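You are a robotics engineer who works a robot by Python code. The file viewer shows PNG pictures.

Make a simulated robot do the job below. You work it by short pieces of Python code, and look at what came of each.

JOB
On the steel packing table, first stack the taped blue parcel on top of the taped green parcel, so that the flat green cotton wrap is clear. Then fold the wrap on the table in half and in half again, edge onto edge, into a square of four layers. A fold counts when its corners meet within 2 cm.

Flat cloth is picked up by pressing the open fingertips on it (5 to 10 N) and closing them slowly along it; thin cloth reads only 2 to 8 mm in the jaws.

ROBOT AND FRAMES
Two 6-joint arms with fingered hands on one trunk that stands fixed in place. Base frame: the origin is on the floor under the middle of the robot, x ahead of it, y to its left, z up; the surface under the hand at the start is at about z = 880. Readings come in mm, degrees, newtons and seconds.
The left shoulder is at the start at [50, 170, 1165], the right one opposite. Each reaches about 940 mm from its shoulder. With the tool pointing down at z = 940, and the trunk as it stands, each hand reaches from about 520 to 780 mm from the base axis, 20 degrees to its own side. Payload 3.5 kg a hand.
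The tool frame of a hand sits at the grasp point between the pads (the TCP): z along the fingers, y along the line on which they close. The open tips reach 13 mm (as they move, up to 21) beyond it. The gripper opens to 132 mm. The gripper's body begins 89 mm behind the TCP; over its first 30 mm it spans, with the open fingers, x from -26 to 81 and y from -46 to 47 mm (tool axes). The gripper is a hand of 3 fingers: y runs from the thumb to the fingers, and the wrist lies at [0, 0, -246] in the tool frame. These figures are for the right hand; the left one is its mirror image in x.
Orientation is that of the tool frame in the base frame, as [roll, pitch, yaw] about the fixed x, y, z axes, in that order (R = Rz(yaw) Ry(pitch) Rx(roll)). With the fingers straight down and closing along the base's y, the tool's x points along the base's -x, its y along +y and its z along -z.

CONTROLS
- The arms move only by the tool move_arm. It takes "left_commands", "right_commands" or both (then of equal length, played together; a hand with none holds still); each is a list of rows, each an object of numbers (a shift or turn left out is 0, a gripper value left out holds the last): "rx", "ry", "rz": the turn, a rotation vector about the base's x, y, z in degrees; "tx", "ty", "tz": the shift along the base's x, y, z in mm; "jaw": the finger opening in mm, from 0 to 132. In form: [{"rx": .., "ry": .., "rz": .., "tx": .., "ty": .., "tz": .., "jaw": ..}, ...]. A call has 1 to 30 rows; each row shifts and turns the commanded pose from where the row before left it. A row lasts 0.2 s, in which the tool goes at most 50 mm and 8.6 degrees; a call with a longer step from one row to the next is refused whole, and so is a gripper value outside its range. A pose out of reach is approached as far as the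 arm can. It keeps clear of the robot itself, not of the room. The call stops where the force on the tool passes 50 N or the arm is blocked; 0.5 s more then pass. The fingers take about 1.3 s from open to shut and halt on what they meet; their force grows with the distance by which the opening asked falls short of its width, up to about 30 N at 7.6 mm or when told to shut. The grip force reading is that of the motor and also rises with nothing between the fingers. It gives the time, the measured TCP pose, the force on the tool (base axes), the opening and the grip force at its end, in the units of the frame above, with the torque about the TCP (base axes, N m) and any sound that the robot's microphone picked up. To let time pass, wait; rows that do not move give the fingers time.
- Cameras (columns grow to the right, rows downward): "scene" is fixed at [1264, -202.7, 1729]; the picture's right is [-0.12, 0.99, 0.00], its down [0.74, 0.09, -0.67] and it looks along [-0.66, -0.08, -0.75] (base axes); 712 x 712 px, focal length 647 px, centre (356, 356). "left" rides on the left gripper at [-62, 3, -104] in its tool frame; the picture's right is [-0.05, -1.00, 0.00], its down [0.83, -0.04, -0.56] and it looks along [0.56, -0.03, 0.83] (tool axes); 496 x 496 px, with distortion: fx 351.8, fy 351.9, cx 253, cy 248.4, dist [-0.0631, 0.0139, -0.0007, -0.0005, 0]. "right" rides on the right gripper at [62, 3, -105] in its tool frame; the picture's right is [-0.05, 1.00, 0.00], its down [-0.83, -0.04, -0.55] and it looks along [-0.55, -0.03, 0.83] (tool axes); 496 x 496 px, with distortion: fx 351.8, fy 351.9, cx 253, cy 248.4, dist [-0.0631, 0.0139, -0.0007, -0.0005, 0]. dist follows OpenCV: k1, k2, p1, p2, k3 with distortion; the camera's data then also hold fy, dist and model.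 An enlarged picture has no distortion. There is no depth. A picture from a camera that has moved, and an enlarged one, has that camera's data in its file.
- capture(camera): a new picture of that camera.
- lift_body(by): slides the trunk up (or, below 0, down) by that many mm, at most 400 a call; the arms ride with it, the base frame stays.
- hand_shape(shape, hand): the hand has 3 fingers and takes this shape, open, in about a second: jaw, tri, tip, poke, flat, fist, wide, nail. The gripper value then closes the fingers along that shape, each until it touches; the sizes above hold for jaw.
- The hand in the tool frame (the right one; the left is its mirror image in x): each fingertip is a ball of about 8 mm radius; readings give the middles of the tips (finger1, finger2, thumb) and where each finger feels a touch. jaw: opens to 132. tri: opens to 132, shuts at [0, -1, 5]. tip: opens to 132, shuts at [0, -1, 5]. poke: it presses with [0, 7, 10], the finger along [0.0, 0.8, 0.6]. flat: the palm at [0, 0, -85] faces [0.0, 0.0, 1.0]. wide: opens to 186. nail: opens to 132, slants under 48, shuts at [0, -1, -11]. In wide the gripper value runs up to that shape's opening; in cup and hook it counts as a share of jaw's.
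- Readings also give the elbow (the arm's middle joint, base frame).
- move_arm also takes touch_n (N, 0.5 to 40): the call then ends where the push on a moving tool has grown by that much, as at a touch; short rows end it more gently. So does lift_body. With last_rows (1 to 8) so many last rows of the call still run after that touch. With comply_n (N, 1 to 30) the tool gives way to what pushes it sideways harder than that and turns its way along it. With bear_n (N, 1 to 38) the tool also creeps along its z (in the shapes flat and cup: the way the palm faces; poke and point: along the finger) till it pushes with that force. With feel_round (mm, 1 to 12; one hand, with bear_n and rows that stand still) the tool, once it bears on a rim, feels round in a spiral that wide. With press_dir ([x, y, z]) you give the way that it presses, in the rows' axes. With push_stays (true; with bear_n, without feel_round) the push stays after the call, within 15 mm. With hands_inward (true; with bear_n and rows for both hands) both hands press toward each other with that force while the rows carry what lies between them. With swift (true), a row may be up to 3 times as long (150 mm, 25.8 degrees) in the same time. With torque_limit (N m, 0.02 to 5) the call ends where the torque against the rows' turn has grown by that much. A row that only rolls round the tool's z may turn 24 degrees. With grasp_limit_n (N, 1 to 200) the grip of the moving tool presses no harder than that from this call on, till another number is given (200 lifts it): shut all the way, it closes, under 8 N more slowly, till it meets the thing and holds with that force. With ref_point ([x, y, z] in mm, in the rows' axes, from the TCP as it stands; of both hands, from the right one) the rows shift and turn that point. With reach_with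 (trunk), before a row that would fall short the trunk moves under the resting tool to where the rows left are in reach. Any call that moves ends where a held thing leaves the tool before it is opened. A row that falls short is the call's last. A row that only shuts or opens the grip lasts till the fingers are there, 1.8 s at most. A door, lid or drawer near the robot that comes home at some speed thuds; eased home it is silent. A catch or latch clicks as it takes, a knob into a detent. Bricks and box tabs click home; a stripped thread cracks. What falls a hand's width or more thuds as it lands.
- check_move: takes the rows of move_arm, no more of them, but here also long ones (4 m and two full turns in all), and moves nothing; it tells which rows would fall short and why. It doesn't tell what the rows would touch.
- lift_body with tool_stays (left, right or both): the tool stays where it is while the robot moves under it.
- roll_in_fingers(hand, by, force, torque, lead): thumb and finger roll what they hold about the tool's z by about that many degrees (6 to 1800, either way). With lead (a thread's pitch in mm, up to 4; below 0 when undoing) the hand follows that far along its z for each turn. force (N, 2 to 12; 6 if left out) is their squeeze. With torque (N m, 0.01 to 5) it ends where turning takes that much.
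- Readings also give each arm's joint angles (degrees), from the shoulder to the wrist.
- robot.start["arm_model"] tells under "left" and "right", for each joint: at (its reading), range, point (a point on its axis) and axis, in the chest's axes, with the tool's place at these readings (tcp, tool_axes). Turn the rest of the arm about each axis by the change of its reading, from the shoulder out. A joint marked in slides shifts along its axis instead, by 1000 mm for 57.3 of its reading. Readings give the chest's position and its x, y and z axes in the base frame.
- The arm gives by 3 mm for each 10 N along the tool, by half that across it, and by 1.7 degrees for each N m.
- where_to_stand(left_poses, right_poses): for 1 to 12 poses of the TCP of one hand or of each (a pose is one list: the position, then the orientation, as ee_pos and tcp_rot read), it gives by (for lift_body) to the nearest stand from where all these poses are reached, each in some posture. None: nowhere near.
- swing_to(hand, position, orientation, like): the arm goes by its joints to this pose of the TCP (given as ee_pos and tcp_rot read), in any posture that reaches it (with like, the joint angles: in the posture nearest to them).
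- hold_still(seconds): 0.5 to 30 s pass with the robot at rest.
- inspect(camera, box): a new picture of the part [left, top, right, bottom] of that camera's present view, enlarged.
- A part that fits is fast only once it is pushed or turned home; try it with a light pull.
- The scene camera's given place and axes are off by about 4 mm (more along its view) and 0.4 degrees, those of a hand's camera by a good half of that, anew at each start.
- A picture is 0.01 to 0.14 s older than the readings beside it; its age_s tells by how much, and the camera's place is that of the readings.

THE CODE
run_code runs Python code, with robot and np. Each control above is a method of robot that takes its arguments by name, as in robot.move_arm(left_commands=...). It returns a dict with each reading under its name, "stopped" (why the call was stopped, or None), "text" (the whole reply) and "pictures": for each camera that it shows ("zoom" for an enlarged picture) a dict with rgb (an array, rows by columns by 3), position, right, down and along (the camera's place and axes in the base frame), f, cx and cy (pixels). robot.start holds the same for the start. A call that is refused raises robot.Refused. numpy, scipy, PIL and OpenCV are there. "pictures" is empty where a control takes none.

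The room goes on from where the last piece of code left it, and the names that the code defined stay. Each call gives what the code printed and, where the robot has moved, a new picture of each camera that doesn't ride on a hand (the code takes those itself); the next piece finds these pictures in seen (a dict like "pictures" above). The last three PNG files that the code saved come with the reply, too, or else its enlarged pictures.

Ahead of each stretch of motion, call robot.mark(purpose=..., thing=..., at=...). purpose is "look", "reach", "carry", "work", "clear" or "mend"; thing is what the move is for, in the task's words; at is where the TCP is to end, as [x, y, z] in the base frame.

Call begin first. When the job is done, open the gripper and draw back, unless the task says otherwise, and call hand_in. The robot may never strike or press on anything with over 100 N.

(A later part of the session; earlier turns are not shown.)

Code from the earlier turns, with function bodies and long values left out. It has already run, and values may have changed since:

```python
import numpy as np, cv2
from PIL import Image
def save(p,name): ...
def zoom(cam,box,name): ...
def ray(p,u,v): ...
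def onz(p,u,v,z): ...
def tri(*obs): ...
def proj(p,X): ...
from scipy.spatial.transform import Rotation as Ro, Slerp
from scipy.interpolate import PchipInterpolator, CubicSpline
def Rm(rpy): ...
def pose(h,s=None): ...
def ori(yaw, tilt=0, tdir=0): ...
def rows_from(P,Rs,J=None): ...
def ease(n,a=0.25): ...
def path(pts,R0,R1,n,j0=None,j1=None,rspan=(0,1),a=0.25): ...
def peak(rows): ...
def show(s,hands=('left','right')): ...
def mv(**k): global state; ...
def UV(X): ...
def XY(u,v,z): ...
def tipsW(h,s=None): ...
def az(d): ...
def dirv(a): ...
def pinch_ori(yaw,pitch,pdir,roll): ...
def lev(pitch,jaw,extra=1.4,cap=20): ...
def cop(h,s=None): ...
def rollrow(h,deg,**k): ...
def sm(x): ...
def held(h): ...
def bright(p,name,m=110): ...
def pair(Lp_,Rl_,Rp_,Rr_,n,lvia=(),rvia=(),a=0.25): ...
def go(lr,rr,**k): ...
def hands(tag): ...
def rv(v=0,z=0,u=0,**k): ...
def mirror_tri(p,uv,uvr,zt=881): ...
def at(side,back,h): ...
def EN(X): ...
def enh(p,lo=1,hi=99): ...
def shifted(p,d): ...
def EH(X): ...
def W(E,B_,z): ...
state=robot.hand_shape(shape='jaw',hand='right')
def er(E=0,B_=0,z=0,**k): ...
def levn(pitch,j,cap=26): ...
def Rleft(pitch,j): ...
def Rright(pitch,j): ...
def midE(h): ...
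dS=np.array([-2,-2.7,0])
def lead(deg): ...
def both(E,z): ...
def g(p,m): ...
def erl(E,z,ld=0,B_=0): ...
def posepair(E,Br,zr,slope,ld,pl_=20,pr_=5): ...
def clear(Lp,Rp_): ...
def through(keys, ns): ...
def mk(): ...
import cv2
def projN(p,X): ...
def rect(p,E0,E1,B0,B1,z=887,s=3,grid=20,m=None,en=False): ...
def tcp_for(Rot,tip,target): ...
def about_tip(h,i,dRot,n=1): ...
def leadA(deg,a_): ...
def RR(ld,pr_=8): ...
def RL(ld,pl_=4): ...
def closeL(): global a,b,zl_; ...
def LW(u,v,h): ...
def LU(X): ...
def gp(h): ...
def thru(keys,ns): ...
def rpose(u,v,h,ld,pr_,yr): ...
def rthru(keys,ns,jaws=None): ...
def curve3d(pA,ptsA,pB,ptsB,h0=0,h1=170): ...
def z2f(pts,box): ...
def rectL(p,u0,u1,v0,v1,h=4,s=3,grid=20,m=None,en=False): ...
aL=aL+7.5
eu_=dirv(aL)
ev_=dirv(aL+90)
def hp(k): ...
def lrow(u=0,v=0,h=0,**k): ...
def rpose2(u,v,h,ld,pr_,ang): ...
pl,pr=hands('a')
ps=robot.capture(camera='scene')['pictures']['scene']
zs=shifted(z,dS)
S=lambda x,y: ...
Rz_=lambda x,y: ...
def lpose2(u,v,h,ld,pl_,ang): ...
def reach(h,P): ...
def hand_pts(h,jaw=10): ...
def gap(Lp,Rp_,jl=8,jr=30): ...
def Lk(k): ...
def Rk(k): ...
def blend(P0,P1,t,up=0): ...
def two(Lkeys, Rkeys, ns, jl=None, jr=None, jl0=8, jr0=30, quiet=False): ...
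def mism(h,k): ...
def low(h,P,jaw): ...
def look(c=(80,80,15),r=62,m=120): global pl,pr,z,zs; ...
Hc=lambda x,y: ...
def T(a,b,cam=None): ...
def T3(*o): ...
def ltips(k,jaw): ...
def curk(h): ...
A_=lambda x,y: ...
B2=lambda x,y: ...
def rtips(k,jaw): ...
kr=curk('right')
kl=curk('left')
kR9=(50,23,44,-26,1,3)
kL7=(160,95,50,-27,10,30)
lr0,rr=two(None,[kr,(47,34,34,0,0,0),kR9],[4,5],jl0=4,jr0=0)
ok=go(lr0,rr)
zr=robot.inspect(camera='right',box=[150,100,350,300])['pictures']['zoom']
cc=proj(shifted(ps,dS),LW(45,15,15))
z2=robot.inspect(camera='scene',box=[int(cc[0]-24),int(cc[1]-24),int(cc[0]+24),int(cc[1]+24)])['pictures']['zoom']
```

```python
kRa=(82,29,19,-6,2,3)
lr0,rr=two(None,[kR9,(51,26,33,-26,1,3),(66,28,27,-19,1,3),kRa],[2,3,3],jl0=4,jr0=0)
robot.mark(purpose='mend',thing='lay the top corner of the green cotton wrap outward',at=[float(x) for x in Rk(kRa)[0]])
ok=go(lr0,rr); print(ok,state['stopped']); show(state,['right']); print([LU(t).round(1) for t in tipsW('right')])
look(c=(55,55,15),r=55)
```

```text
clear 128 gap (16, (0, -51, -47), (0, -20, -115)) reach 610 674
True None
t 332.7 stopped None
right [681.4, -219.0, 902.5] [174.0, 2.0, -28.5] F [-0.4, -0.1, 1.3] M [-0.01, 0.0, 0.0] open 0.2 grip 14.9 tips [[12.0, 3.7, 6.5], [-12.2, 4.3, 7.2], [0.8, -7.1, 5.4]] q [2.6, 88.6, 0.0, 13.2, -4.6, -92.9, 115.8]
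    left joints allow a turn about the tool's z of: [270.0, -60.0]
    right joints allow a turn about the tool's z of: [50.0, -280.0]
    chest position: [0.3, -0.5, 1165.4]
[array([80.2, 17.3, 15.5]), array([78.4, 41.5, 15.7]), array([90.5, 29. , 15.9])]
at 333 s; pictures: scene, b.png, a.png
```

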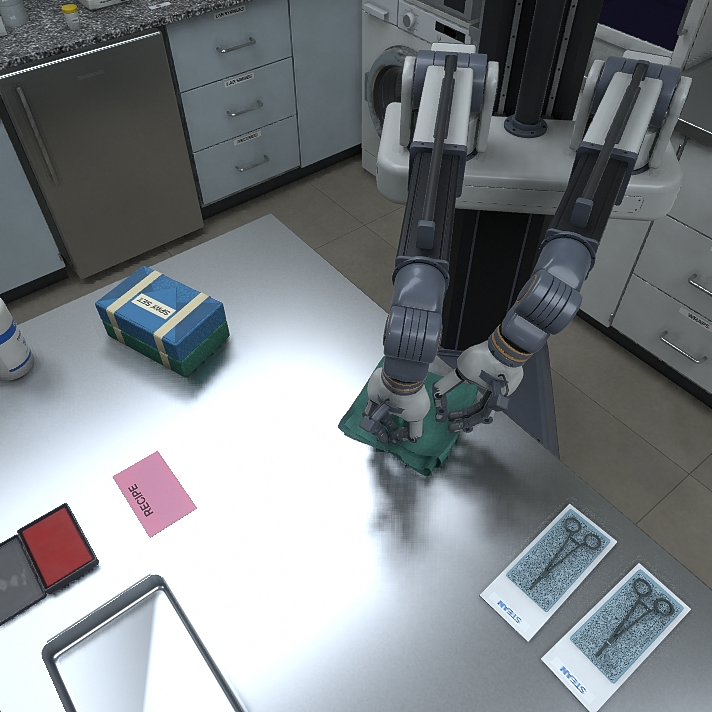

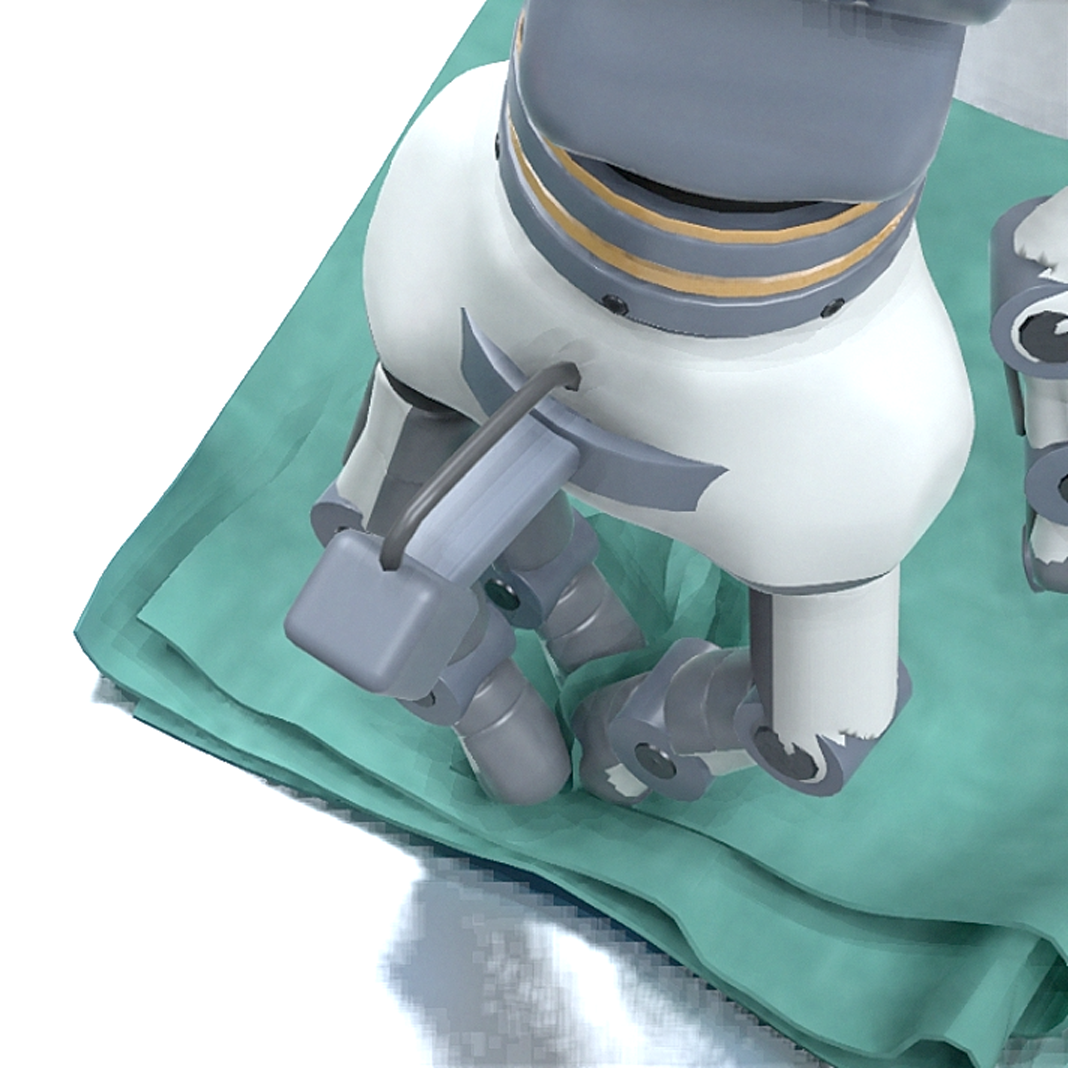

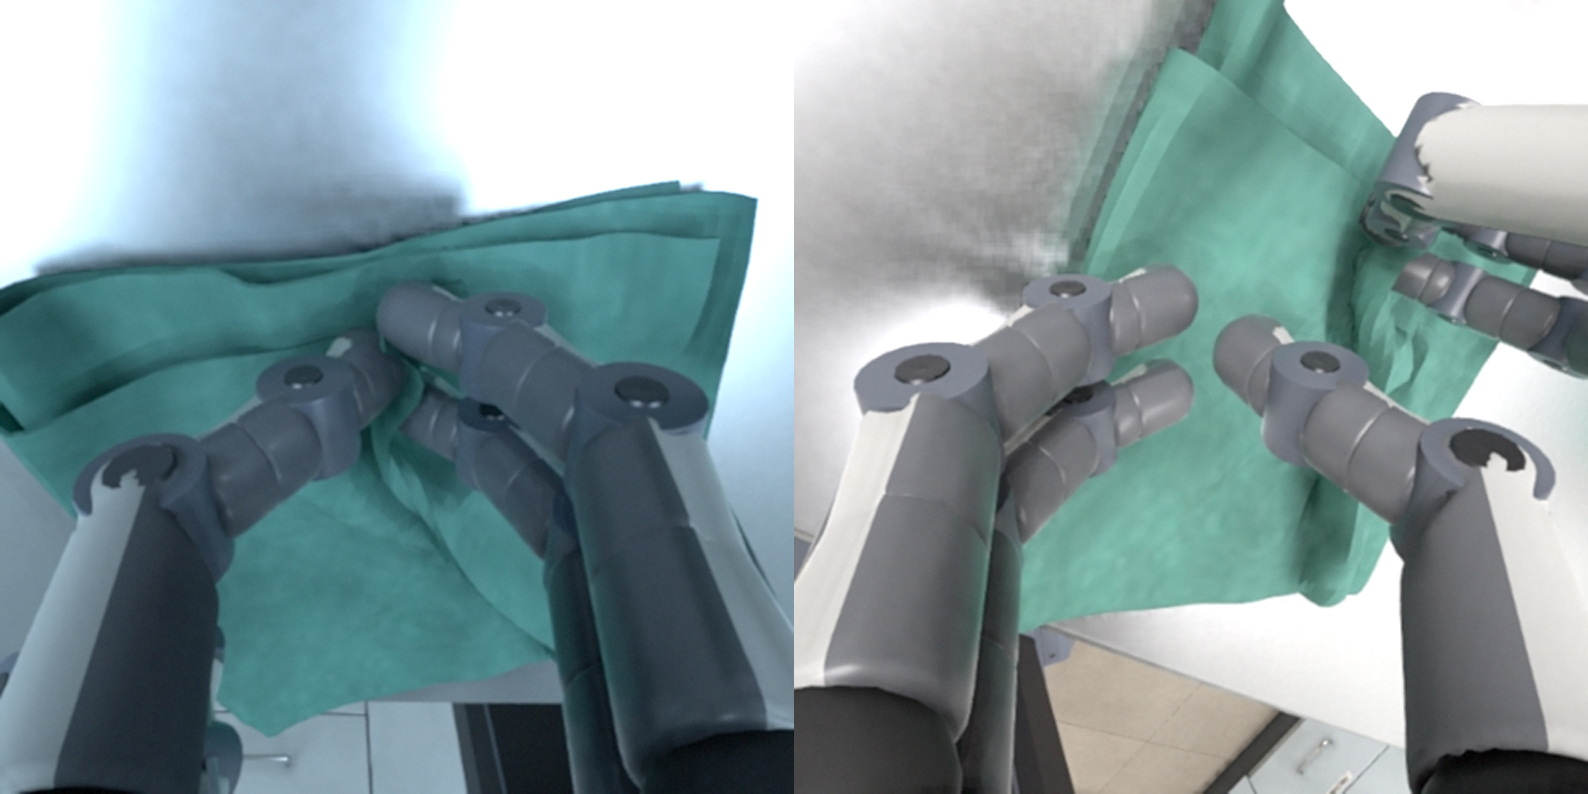

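```python
zr=robot.inspect(camera='right',box=[190,130,390,330])['pictures']['zoom']
cc=proj(shifted(ps,dS),LW(72,25,10)); z2=robot.inspect(camera='scene',box=[int(cc[0]-22),int(cc[1]-22),int(cc[0]+22),int(cc[1]+22)])['pictures']['zoom']; z2s=shifted(z2,dS)
Image.fromarray(np.hstack([cv2.resize(enh(zr),(712,712),interpolation=cv2.INTER_CUBIC),enh(z2)])).save('a.png')
zl=robot.inspect(camera='left',box=[316,100,496,280])['pictures']['zoom']
Image.fromarray(cv2.resize(enh(zl),(800,800),interpolation=cv2.INTER_CUBIC)).save('b.png')
for n_,p_,h_ in (('F',(137,618),12),('R',(76,633),10.5),('N',(133,715),2),('L',(450,768),8)): print(n_,LU(onz(zs,*S(*p_),880.5+h_)).round(1))
```

```text
F [12.3  3.9 12. ]
R [ 5.6 -3.7 10.5]
N [19.3 -6.1  2. ]
L [68.6 13.9  8. ]
at 333 s; pictures: a.png, b.png
```

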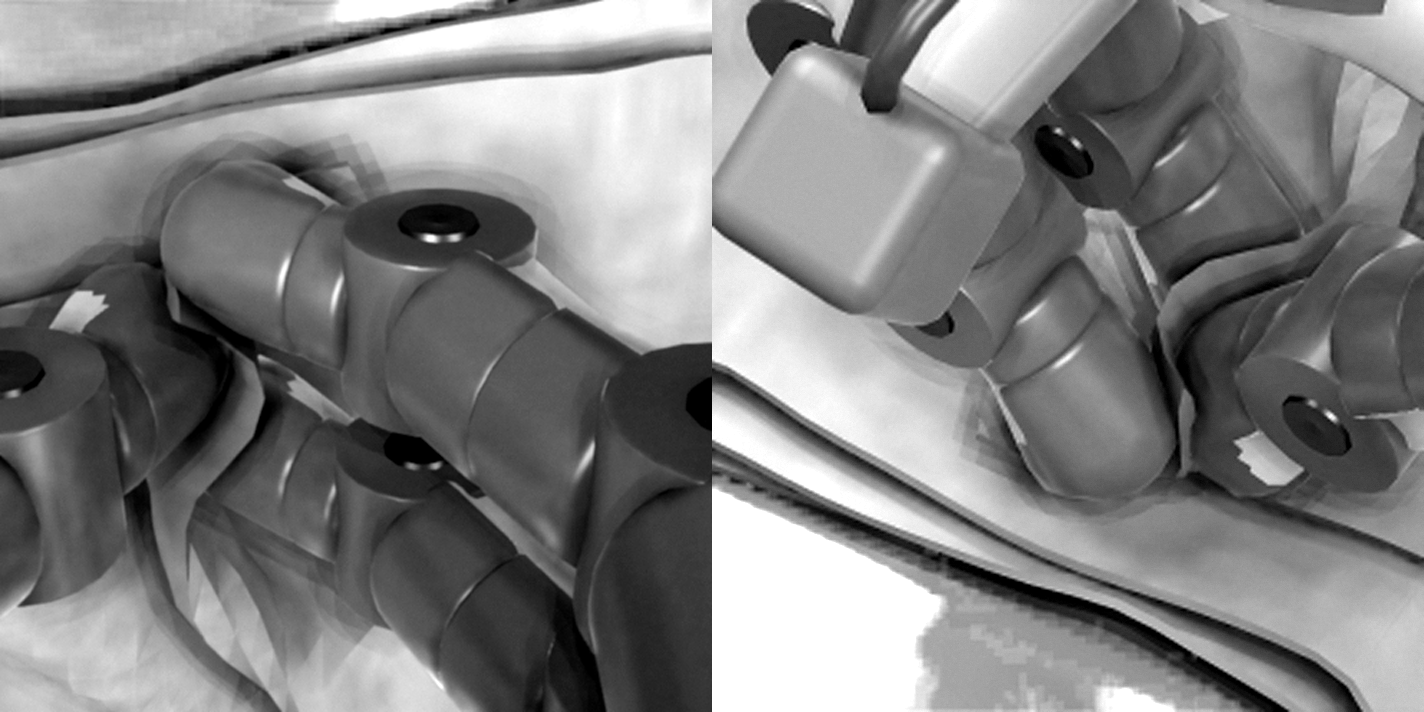

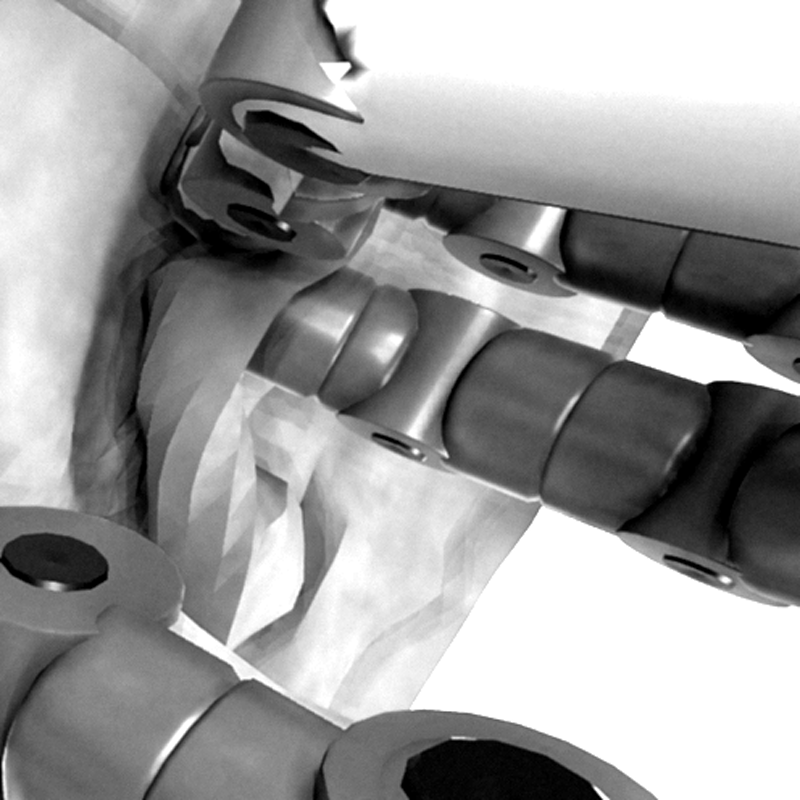

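```python
cc=proj(shifted(ps,dS),LW(145,25,10)); z3=robot.inspect(camera='scene',box=[int(cc[0]-34),int(cc[1]-34),int(cc[0]+34),int(cc[1]+34)])['pictures']['zoom']; z3s=shifted(z3,dS)
Image.fromarray(np.hstack([g(z3,100)[:600],rectL(z3s,80,200,-30,90,h=8,m=100,s=5),rectL(pl,80,200,-30,90,h=8,m=140,s=5)])).save('a.png')
def lpin(u,v,h,ld,pl_,ang,i):
    P=Lk((0,0,0,ld,pl_,ang)); t=np.array(state['left_fingertips'][i]); return LW(u,v,h)-P[1].apply(t),P[1]
for ld,pl_,ang,i in ((-30,8,60,1),(-30,8,75,1),(-35,10,45,1),(-30,-8,75,0),(-25,20,30,1),(-35,20,20,1)):
    P=lpin(150,10,12,ld,pl_,ang,i); print((ld,pl_,ang,i),reach('left',P),[LU(P[0]+P[1].apply(t)).round() for t in state['left_fingertips']],low('left',P,3))
    for ldr in (8,18):
        Q=Rk((84,29,16,ldr,2,3)); print('    ',ldr,clear(P,Q),gap(P,Q,3,0),gap(P,Rk((78,29,18,ldr,2,3)),3,16))
```

```text
(-30, 8, 60, 1) 657 [array([172.,   1.,  15.]), array([150.,  10.,  12.]), array([153.,  -9.,  24.])] (3.9, [12.0, 15.0, -3.0])
     8 171 (15, (0, -43, -72), (0, -42, -72)) (16, (0, -43, -72), (0, -47, -64))
     18 207 (21, (0, -45, -64), (0, -50, -47)) (21, (0, -45, -64), (0, -53, -47))
(-30, 8, 75, 1) 647 [array([174.,   7.,  15.]), array([150.,  10.,  12.]), array([157.,  -8.,  24.])] (3.9, [12.0, 15.0, -3.0])
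     8 146 (9, (0, -20, -115), (0, -20, -115)) (13, (0, -20, -115), (0, -41, -80))
     18 181 (20, (0, -20, -115), (0, -45, -64)) (21, (0, -20, -115), (0, -50, -55))
(-35, 10, 45, 1) 659 [array([170.,  -4.,  15.]), array([150.,  10.,  12.]), array([148.,  -8.,  26.])] (3.0, [12.0, 15.0, -3.0])
     8 207 (10, (0, -48, -55), (0, -45, -64)) (12, (0, -48, -55), (0, -50, -55))
     18 243 (15, (0, -48, -55), (0, -50, -47)) (16, (0, -48, -55), (0, -53, -47))
(-30, -8, 75, 0) 667 [array([150.,  10.,  12.]), array([127.,  16.,  15.]), array([134.,  -4.,  24.])] (4.0, [-12.0, 15.0, -3.0])
     8 180 (7, (12, 15, -3), (0, -20, -11)) (8, (12, 15, -3), (0, -27, -11))
     18 217 (11, (12, 10, 4), (0, -14, -3)) (12, (12, 15, -3), (0, -21, -3))
(-25, 20, 30, 1) 660 [array([166.,  -7.,  19.]), array([150.,  10.,  12.]), array([142.,  -7.,  25.])] (4.4, [12.0, 15.0, -3.0])
     8 175 (-6, (0, -43, -72), (0, -42, -72)) (-4, (0, -45, -64), (0, -47, -64))
     18 211 (-1, (0, -45, -64), (0, -47, -55)) (1, (0, -45, -64), (0, -50, -55))
(-35, 20, 20, 1) 669 [array([164.,  -9.,  18.]), array([150.,  10.,  12.]), array([142.,  -5.,  27.])] (2.7, [12.0, 15.0, -3.0])
     8 228 (-4, (0, -51, -47), (0, -45, -64)) (-3, (0, -51, -47), (0, -50, -55))
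     18 264 (0, (0, -51, -47), (0, -50, -47)) (0, (0, -51, -47), (0, -53, -47))
at 333 s; pictures: a.png
```

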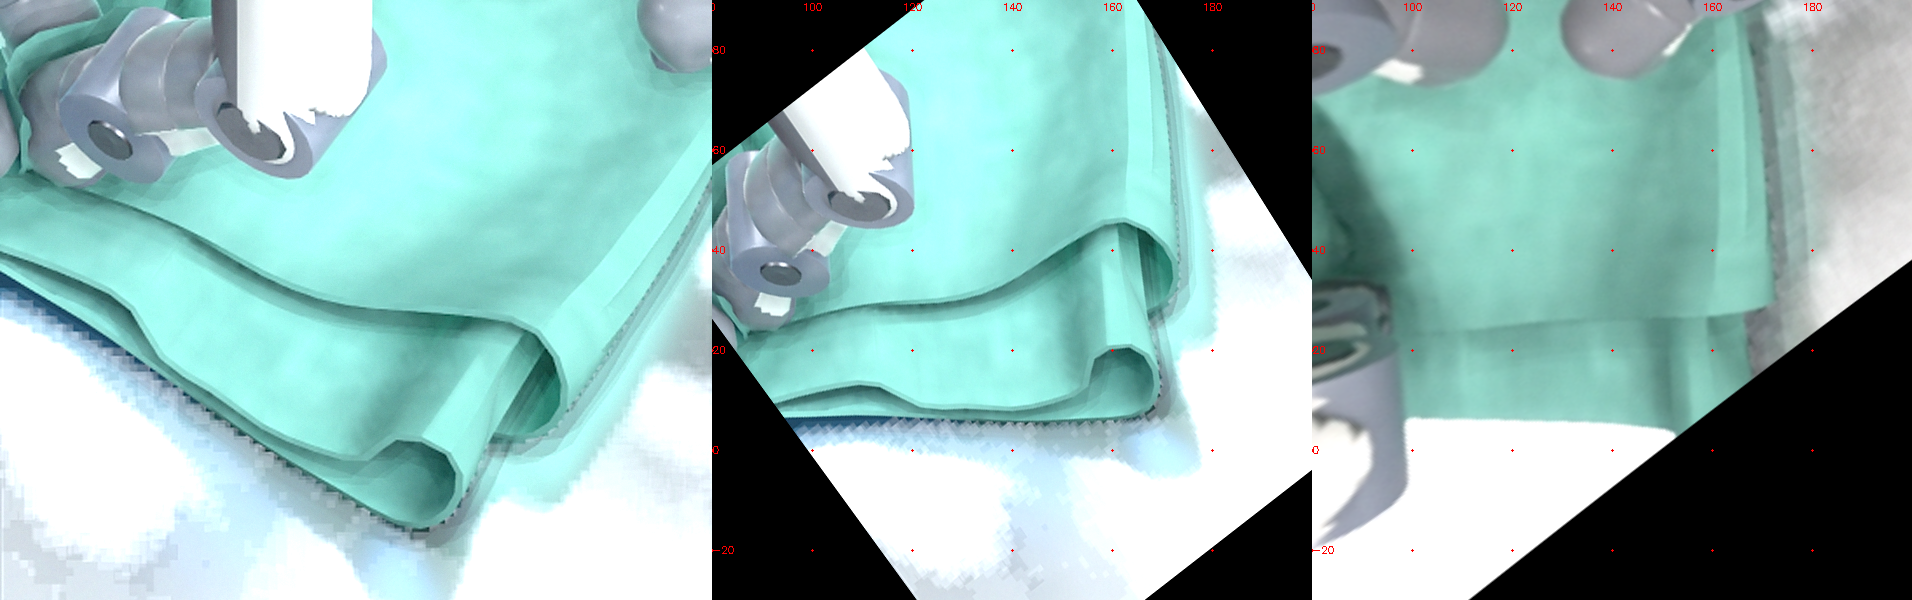

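```python
def interp_poses(keys,ns):
    tk=np.r_[0,np.cumsum(ns)]; f=PchipInterpolator(tk,np.array([k[0] for k in keys])); sl=Slerp(tk,Ro.concatenate([k[1] for k in keys]))
    return [(f(t),sl(t)) for t in range(tk[-1]+1)]
def R_(Ps,J=None): return rows_from([p[0] for p in Ps],[p[1] for p in Ps],J)
p0,R0=pose('right'); tp=np.array(state['right_fingertips']); fm=(tp[0]+tp[1])/2; F0=p0+R0.apply(fm)
def rr_(dl,dh): Ri=leadA(dl,aL+3)*R0; return F0+[0,0,dh]-Ri.apply(fm),Ri
RP=interp_poses([(p0,R0),rr_(22,-2.5),rr_(22,-2.5)],[4,6])
LP=interp_poses([pose('left'),lpin(156,60,48,-28,8,45,1),lpin(148,17,40,-30,8,60,1),lpin(147,14.5,15,-30,8,60,1)],[3,3,4])
print(min(clear(a,b) for a,b in zip(LP,RP)),min(gap(a,b,3,0) for a,b in zip(LP,RP)),max(reach('left',a) for a in LP))
robot.mark(purpose='work',thing='pin the green cotton wrap near its fold',at=[float(x) for x in LP[-1][0]])
ok=go(R_(LP),R_(RP)); print(ok,state['stopped'])
if ok:
    mv(left_commands=[{},{},{}],bear_n=5,press_dir=[0,0,-1],push_stays=True); show(state)
    print([LU(t).round(1) for t in tipsW('left')],[LU(t).round(1) for t in tipsW('right')])
    look(c=(90,40,10),r=60)
```

```text
168 (5, (0, -27, -18), (0, -50, -47)) 652
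True None
t 336.2 stopped None
left [739.4, -171.7, 900.5] [-150.1, 6.4, -147.5] F [-0.6, 0.3, 1.0] M [0.02, 0.02, 0.01] open 3.2 grip 0.1 tips [[-11.8, 10.3, 4.4], [12.1, 8.6, 5.2], [0.0, -10.8, 4.3]] q [-22.6, 85.5, 0.0, 13.4, 14.1, -57.9, 138.8]
right [680.1, -221.0, 901.2] [-164.3, 2.2, -27.6] F [0.0, -0.5, 1.9] M [-0.03, 0.03, -0.02] open 0.2 grip 14.9 tips [[12.0, 3.7, 6.5], [-12.2, 4.3, 7.2], [0.8, -7.1, 5.4]] q [10.7, 87.7, 0.0, 11.3, 15.7, -85.2, 106.3]
    left_mean force: [-0.04, -0.02, 0.11]
    left_still pressing with: 5
    right_mean force: [0.01, -0.61, 1.43]
    left joints allow a turn about the tool's z of: [310.0, -30.0]
    chest position: [0.2, -0.6, 1165.4]
[array([168.9,   4.7,  12.4]), array([146.8,  13.5,   9.9]), array([149.3,  -6. ,  21.6])] [array([80.5, 17.6, 13. ]), array([78.6, 41.7, 13.1]), array([89.9, 29.2, 17.4])]
at 336 s; pictures: scene, b.png, a.png
```

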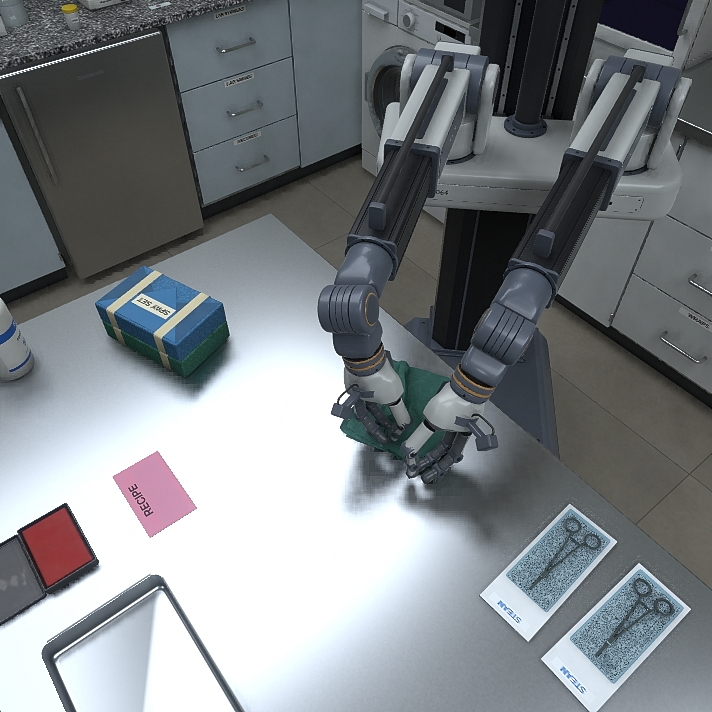

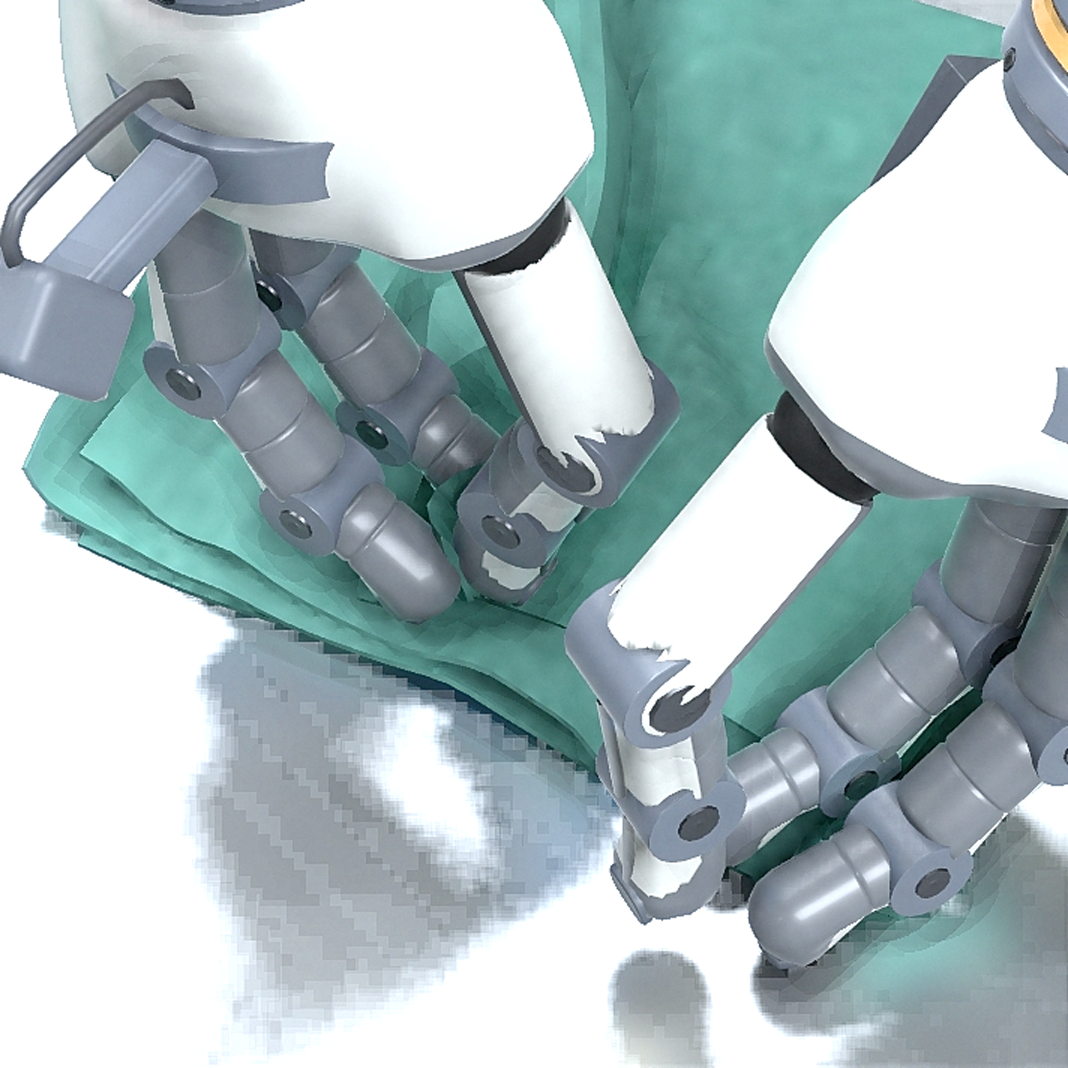

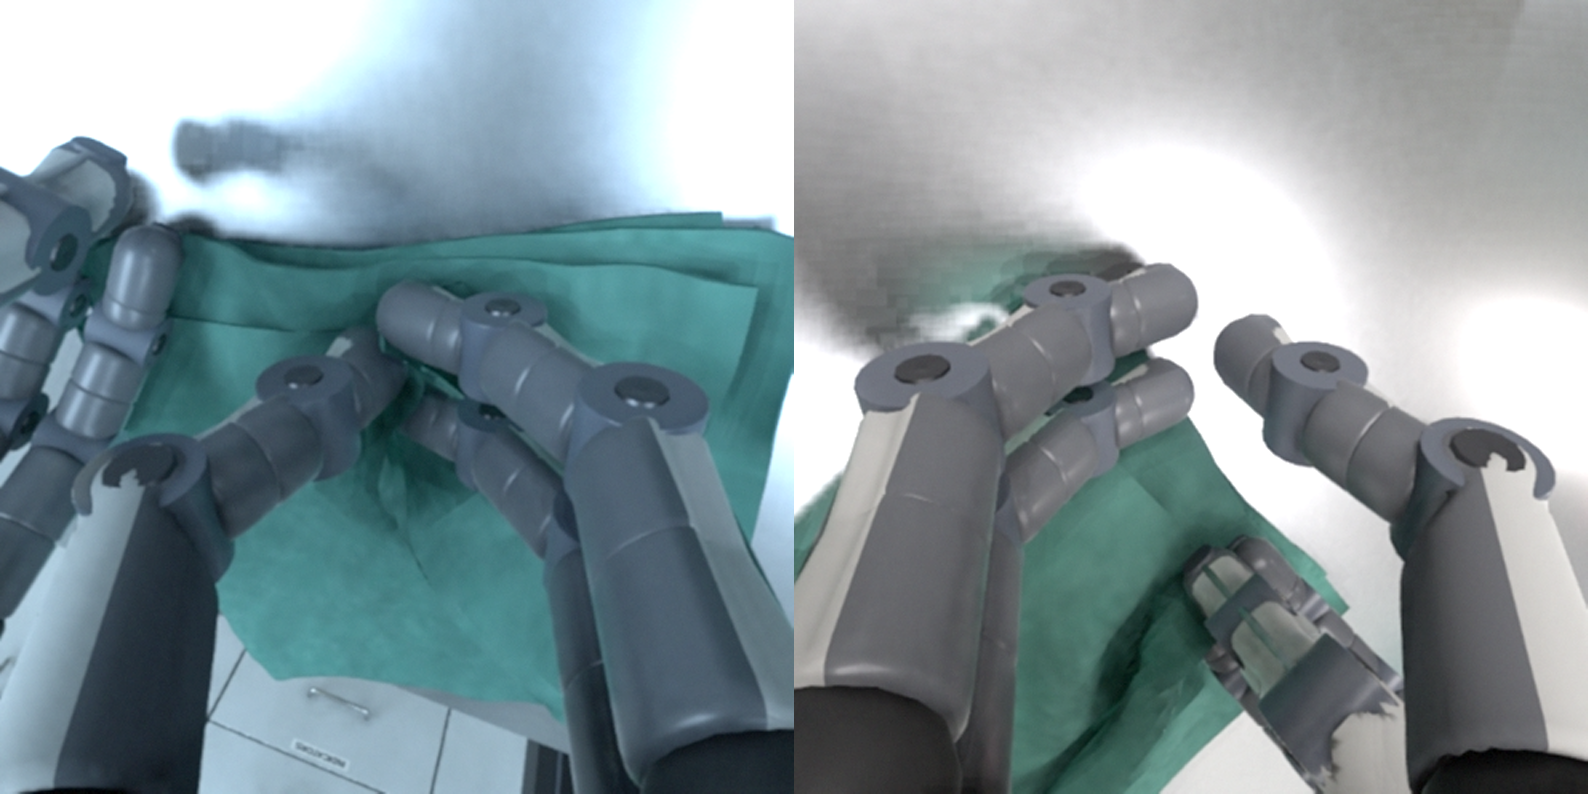

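```python
robot.mark(purpose='work',thing='draw the top corner of the green cotton wrap onto the others',at=[float(x) for x in pose('right')[0]-eu_*52-ev_*11])
mv(right_commands=[lrow(0,-0.5,1.6,jaw=18),lrow(-2,-0.5,0)]); print(state['stopped'],state['right_wrist_force'],state['left_wrist_force'],state['right_opening'],[LU(t).round(1) for t in tipsW('right')])
mv(right_commands=[lrow(-4.2,-0.9,0) for _ in range(7)],bear_n=1.5,press_dir=[0,0,-1]); show(state)
print([LU(t).round(1) for t in tipsW('right')])
look(c=(70,60,10),r=60)
```

```text
None [-0.8, 0.3, -0.5] [0.3, -0.5, 4.0] 18.8 [array([65.4, 15.8, 11.5]), array([63.1, 40.3, 13.3]), array([97.9, 30. , 22.5])]
t 339.1 stopped None
left [739.3, -171.5, 899.9] [-149.9, 6.4, -147.5] F [-0.3, -1.3, 6.3] M [-0.04, 0.12, 0.0] open 3.2 grip 0.1 tips [[-11.8, 10.3, 4.4], [12.9, 9.4, 4.8], [0.0, -10.8, 4.3]] q [-22.6, 85.4, 0.0, 13.4, 14.2, -57.7, 138.8]
right [670.3, -252.4, 901.9] [-164.2, 2.1, -27.6] F [-0.9, 1.1, 1.1] M [-0.01, -0.04, -0.03] open 17.9 grip 0.0 tips [[12.4, 15.8, 4.8], [-12.1, 17.2, 4.6], [0.0, -18.2, 4.6]] q [13.7, 87.7, 0.0, 11.1, 15.8, -85.9, 103.3]
    left_still pressing with: 5
    right joints allow a turn about the tool's z of: [70.0, -270.0]
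    chest position: [-0.2, -0.6, 1165.4]
[array([36.6,  8.6, 12. ]), array([33.6, 32.9, 12.7]), array([68.4, 22.7, 21.9])]
at 339 s; pictures: scene, b.png, a.png
```

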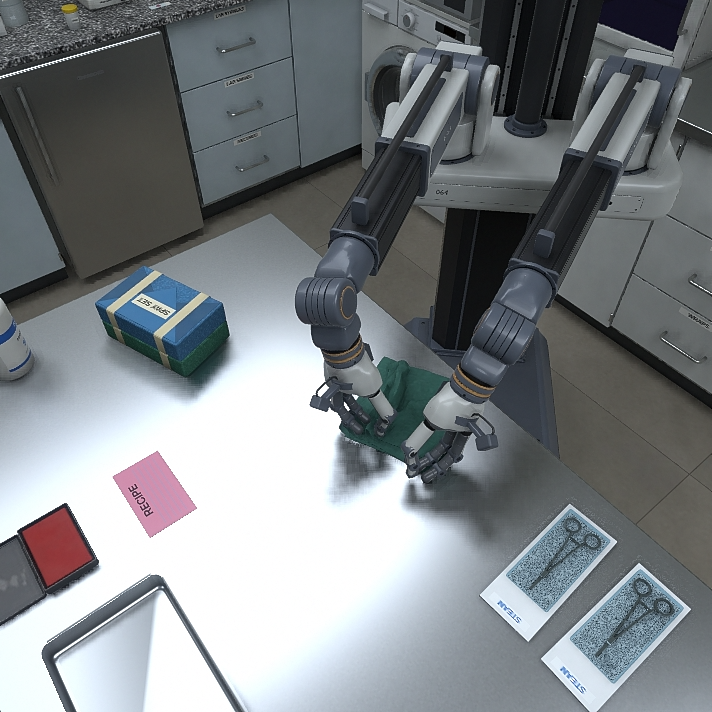

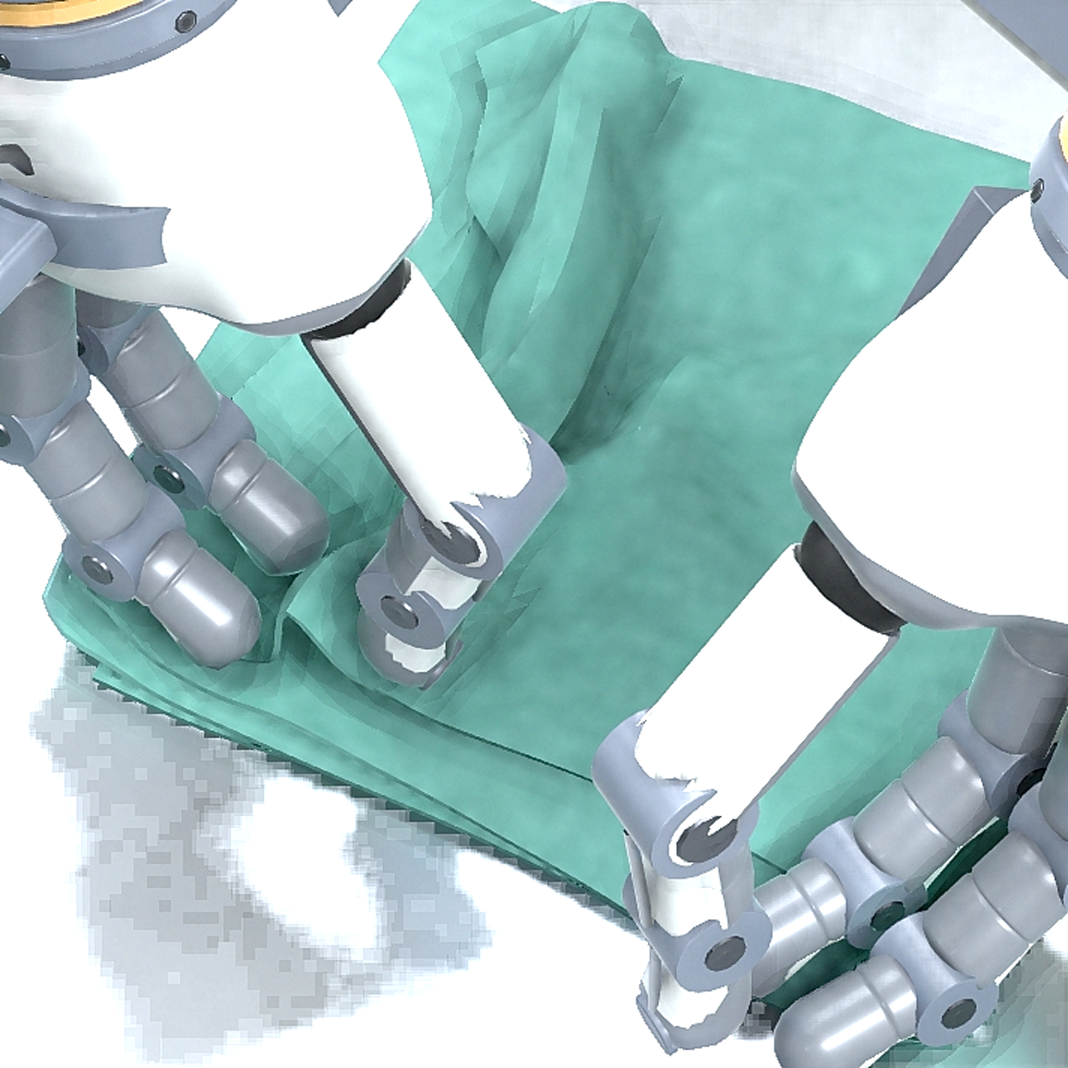

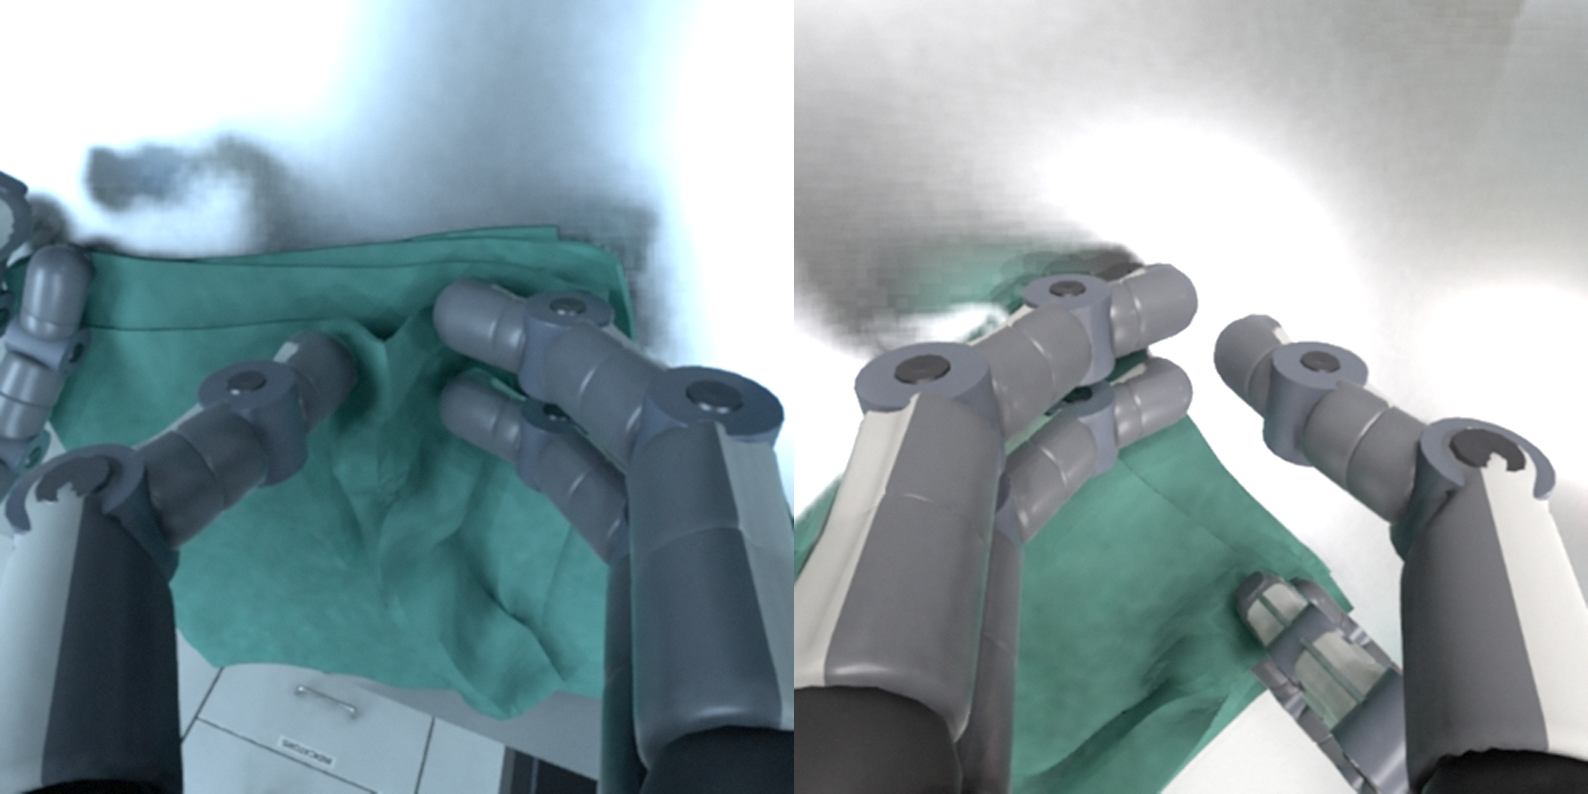

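```python
def zooms(c,box,r=22):
    global zr,z2,z2s
    zr=robot.inspect(camera='right',box=box)['pictures']['zoom']
    cc=proj(shifted(ps,dS),LW(*c)); z2=robot.inspect(camera='scene',box=[int(cc[0]-r),int(cc[1]-r),int(cc[0]+r),int(cc[1]+r)])['pictures']['zoom']; z2s=shifted(z2,dS)
    Image.fromarray(np.hstack([cv2.resize(g(zr,110),(712,712),interpolation=cv2.INTER_CUBIC),g(z2,90)])).save('a.png')
zooms((32,12,10),[210,120,410,320],24)
Image.fromarray(np.hstack([rectL(z2s,-10,90,-20,60,h=5,m=90,s=7,grid=10),rectL(zr,-10,90,-20,60,h=5,m=110,s=7,grid=10)])).save('b.png')
```

```text
at 339 s; pictures: a.png, b.png
```

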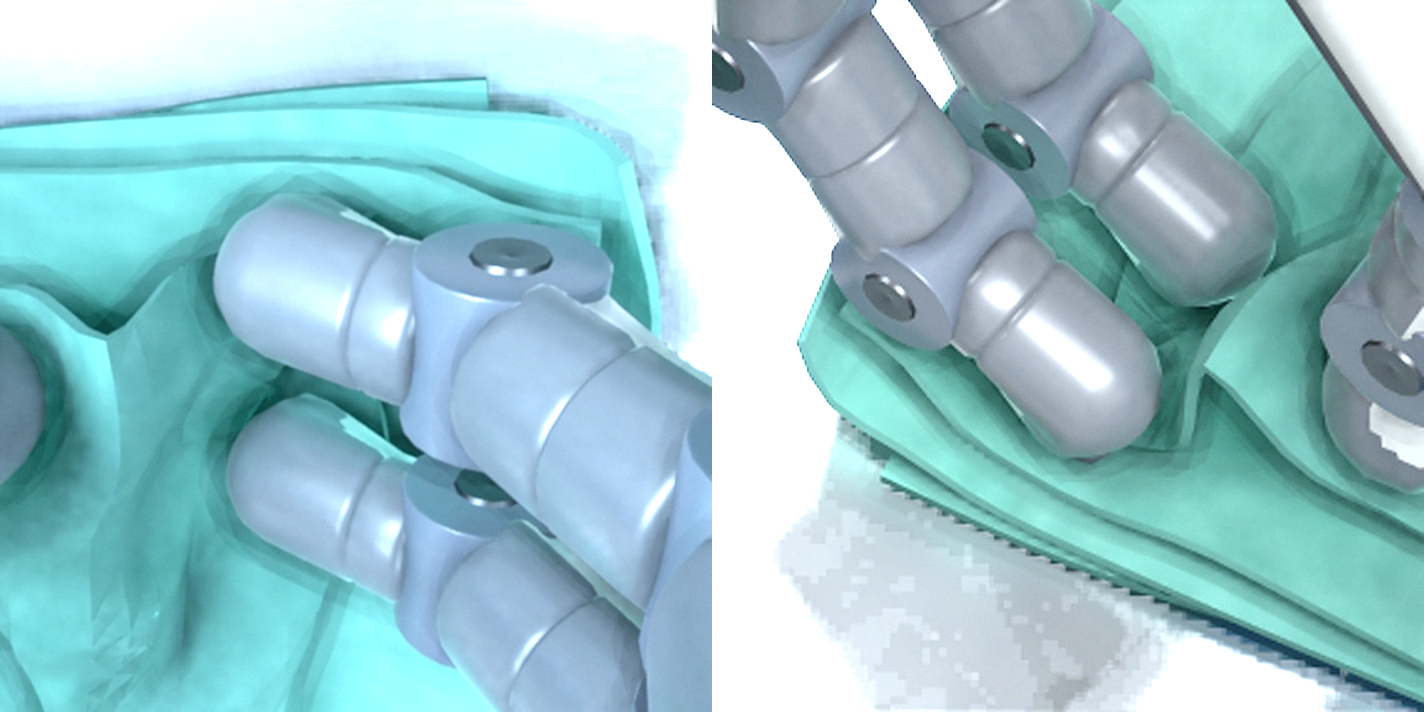

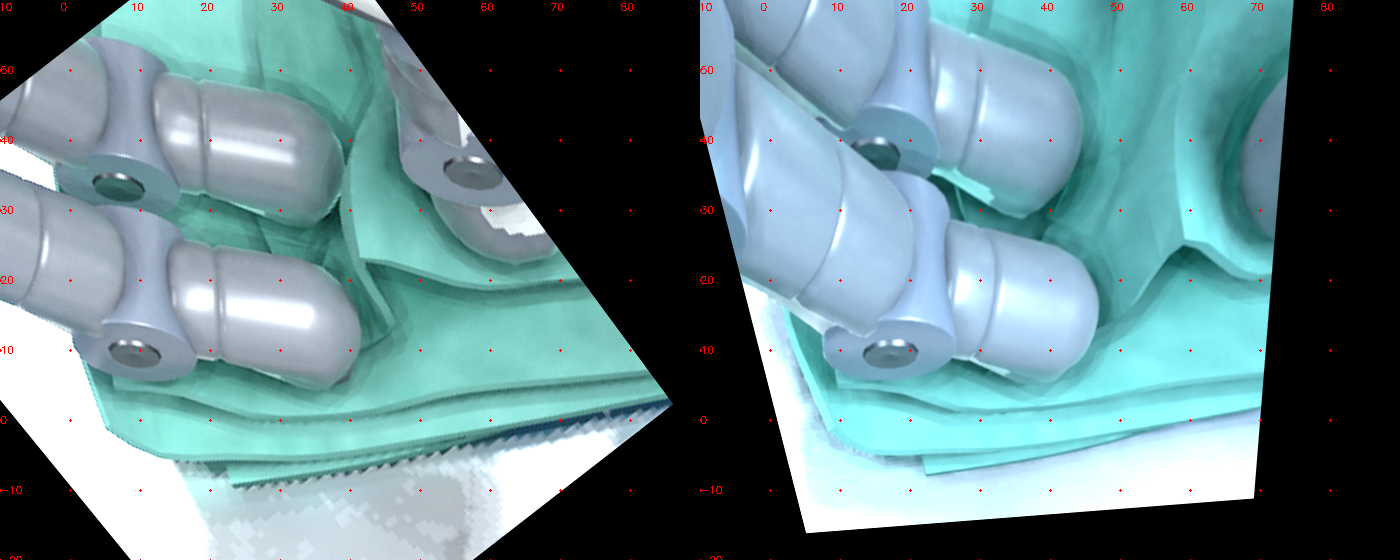

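```python
mv(right_commands=[lrow(-4.2,-0.9,0) for _ in range(5)],bear_n=1.5,press_dir=[0,0,-1]); show(state)
print([LU(t).round(1) for t in tipsW('right')])
look(c=(70,60,10),r=60); Image.open('b.png').save('c.png')
zooms((22,12,10),[200,120,400,320],26)
Image.fromarray(np.hstack([rectL(z2s,-10,90,-20,60,h=5,m=90,s=7,grid=10),rectL(zr,-10,90,-20,60,h=5,m=110,s=7,grid=10)])).save('b.png')
```

```text
t 340.7 stopped None
left [739.1, -171.7, 900.2] [-150.0, 6.4, -147.4] F [-0.1, -2.9, 5.4] M [-0.06, 0.08, 0.02] open 3.4 grip 0.0 tips [[-11.8, 10.3, 4.4], [12.3, 11.8, 5.6], [0.0, -10.8, 4.3]] q [-22.5, 85.5, 0.0, 13.4, 14.2, -57.9, 138.8]
right [662.3, -272.9, 902.2] [-164.2, 2.1, -27.6] F [0.4, -0.3, 3.1] M [-0.04, -0.01, -0.02] open 17.6 grip 0.1 tips [[11.8, 16.4, 6.0], [-12.1, 17.2, 4.6], [0.0, -18.2, 4.6]] q [15.8, 87.7, 0.0, 11.0, 15.9, -86.6, 101.4]
    left_still pressing with: 5
    right joints allow a turn about the tool's z of: [70.0, -270.0]
    chest position: [-0.1, 0.0, 1164.8]
[array([14.6,  5.4, 11. ]), array([11.9, 29.1, 13. ]), array([46.7, 18.9, 22.2])]
at 341 s; pictures: scene, c.png, a.png, b.png
```

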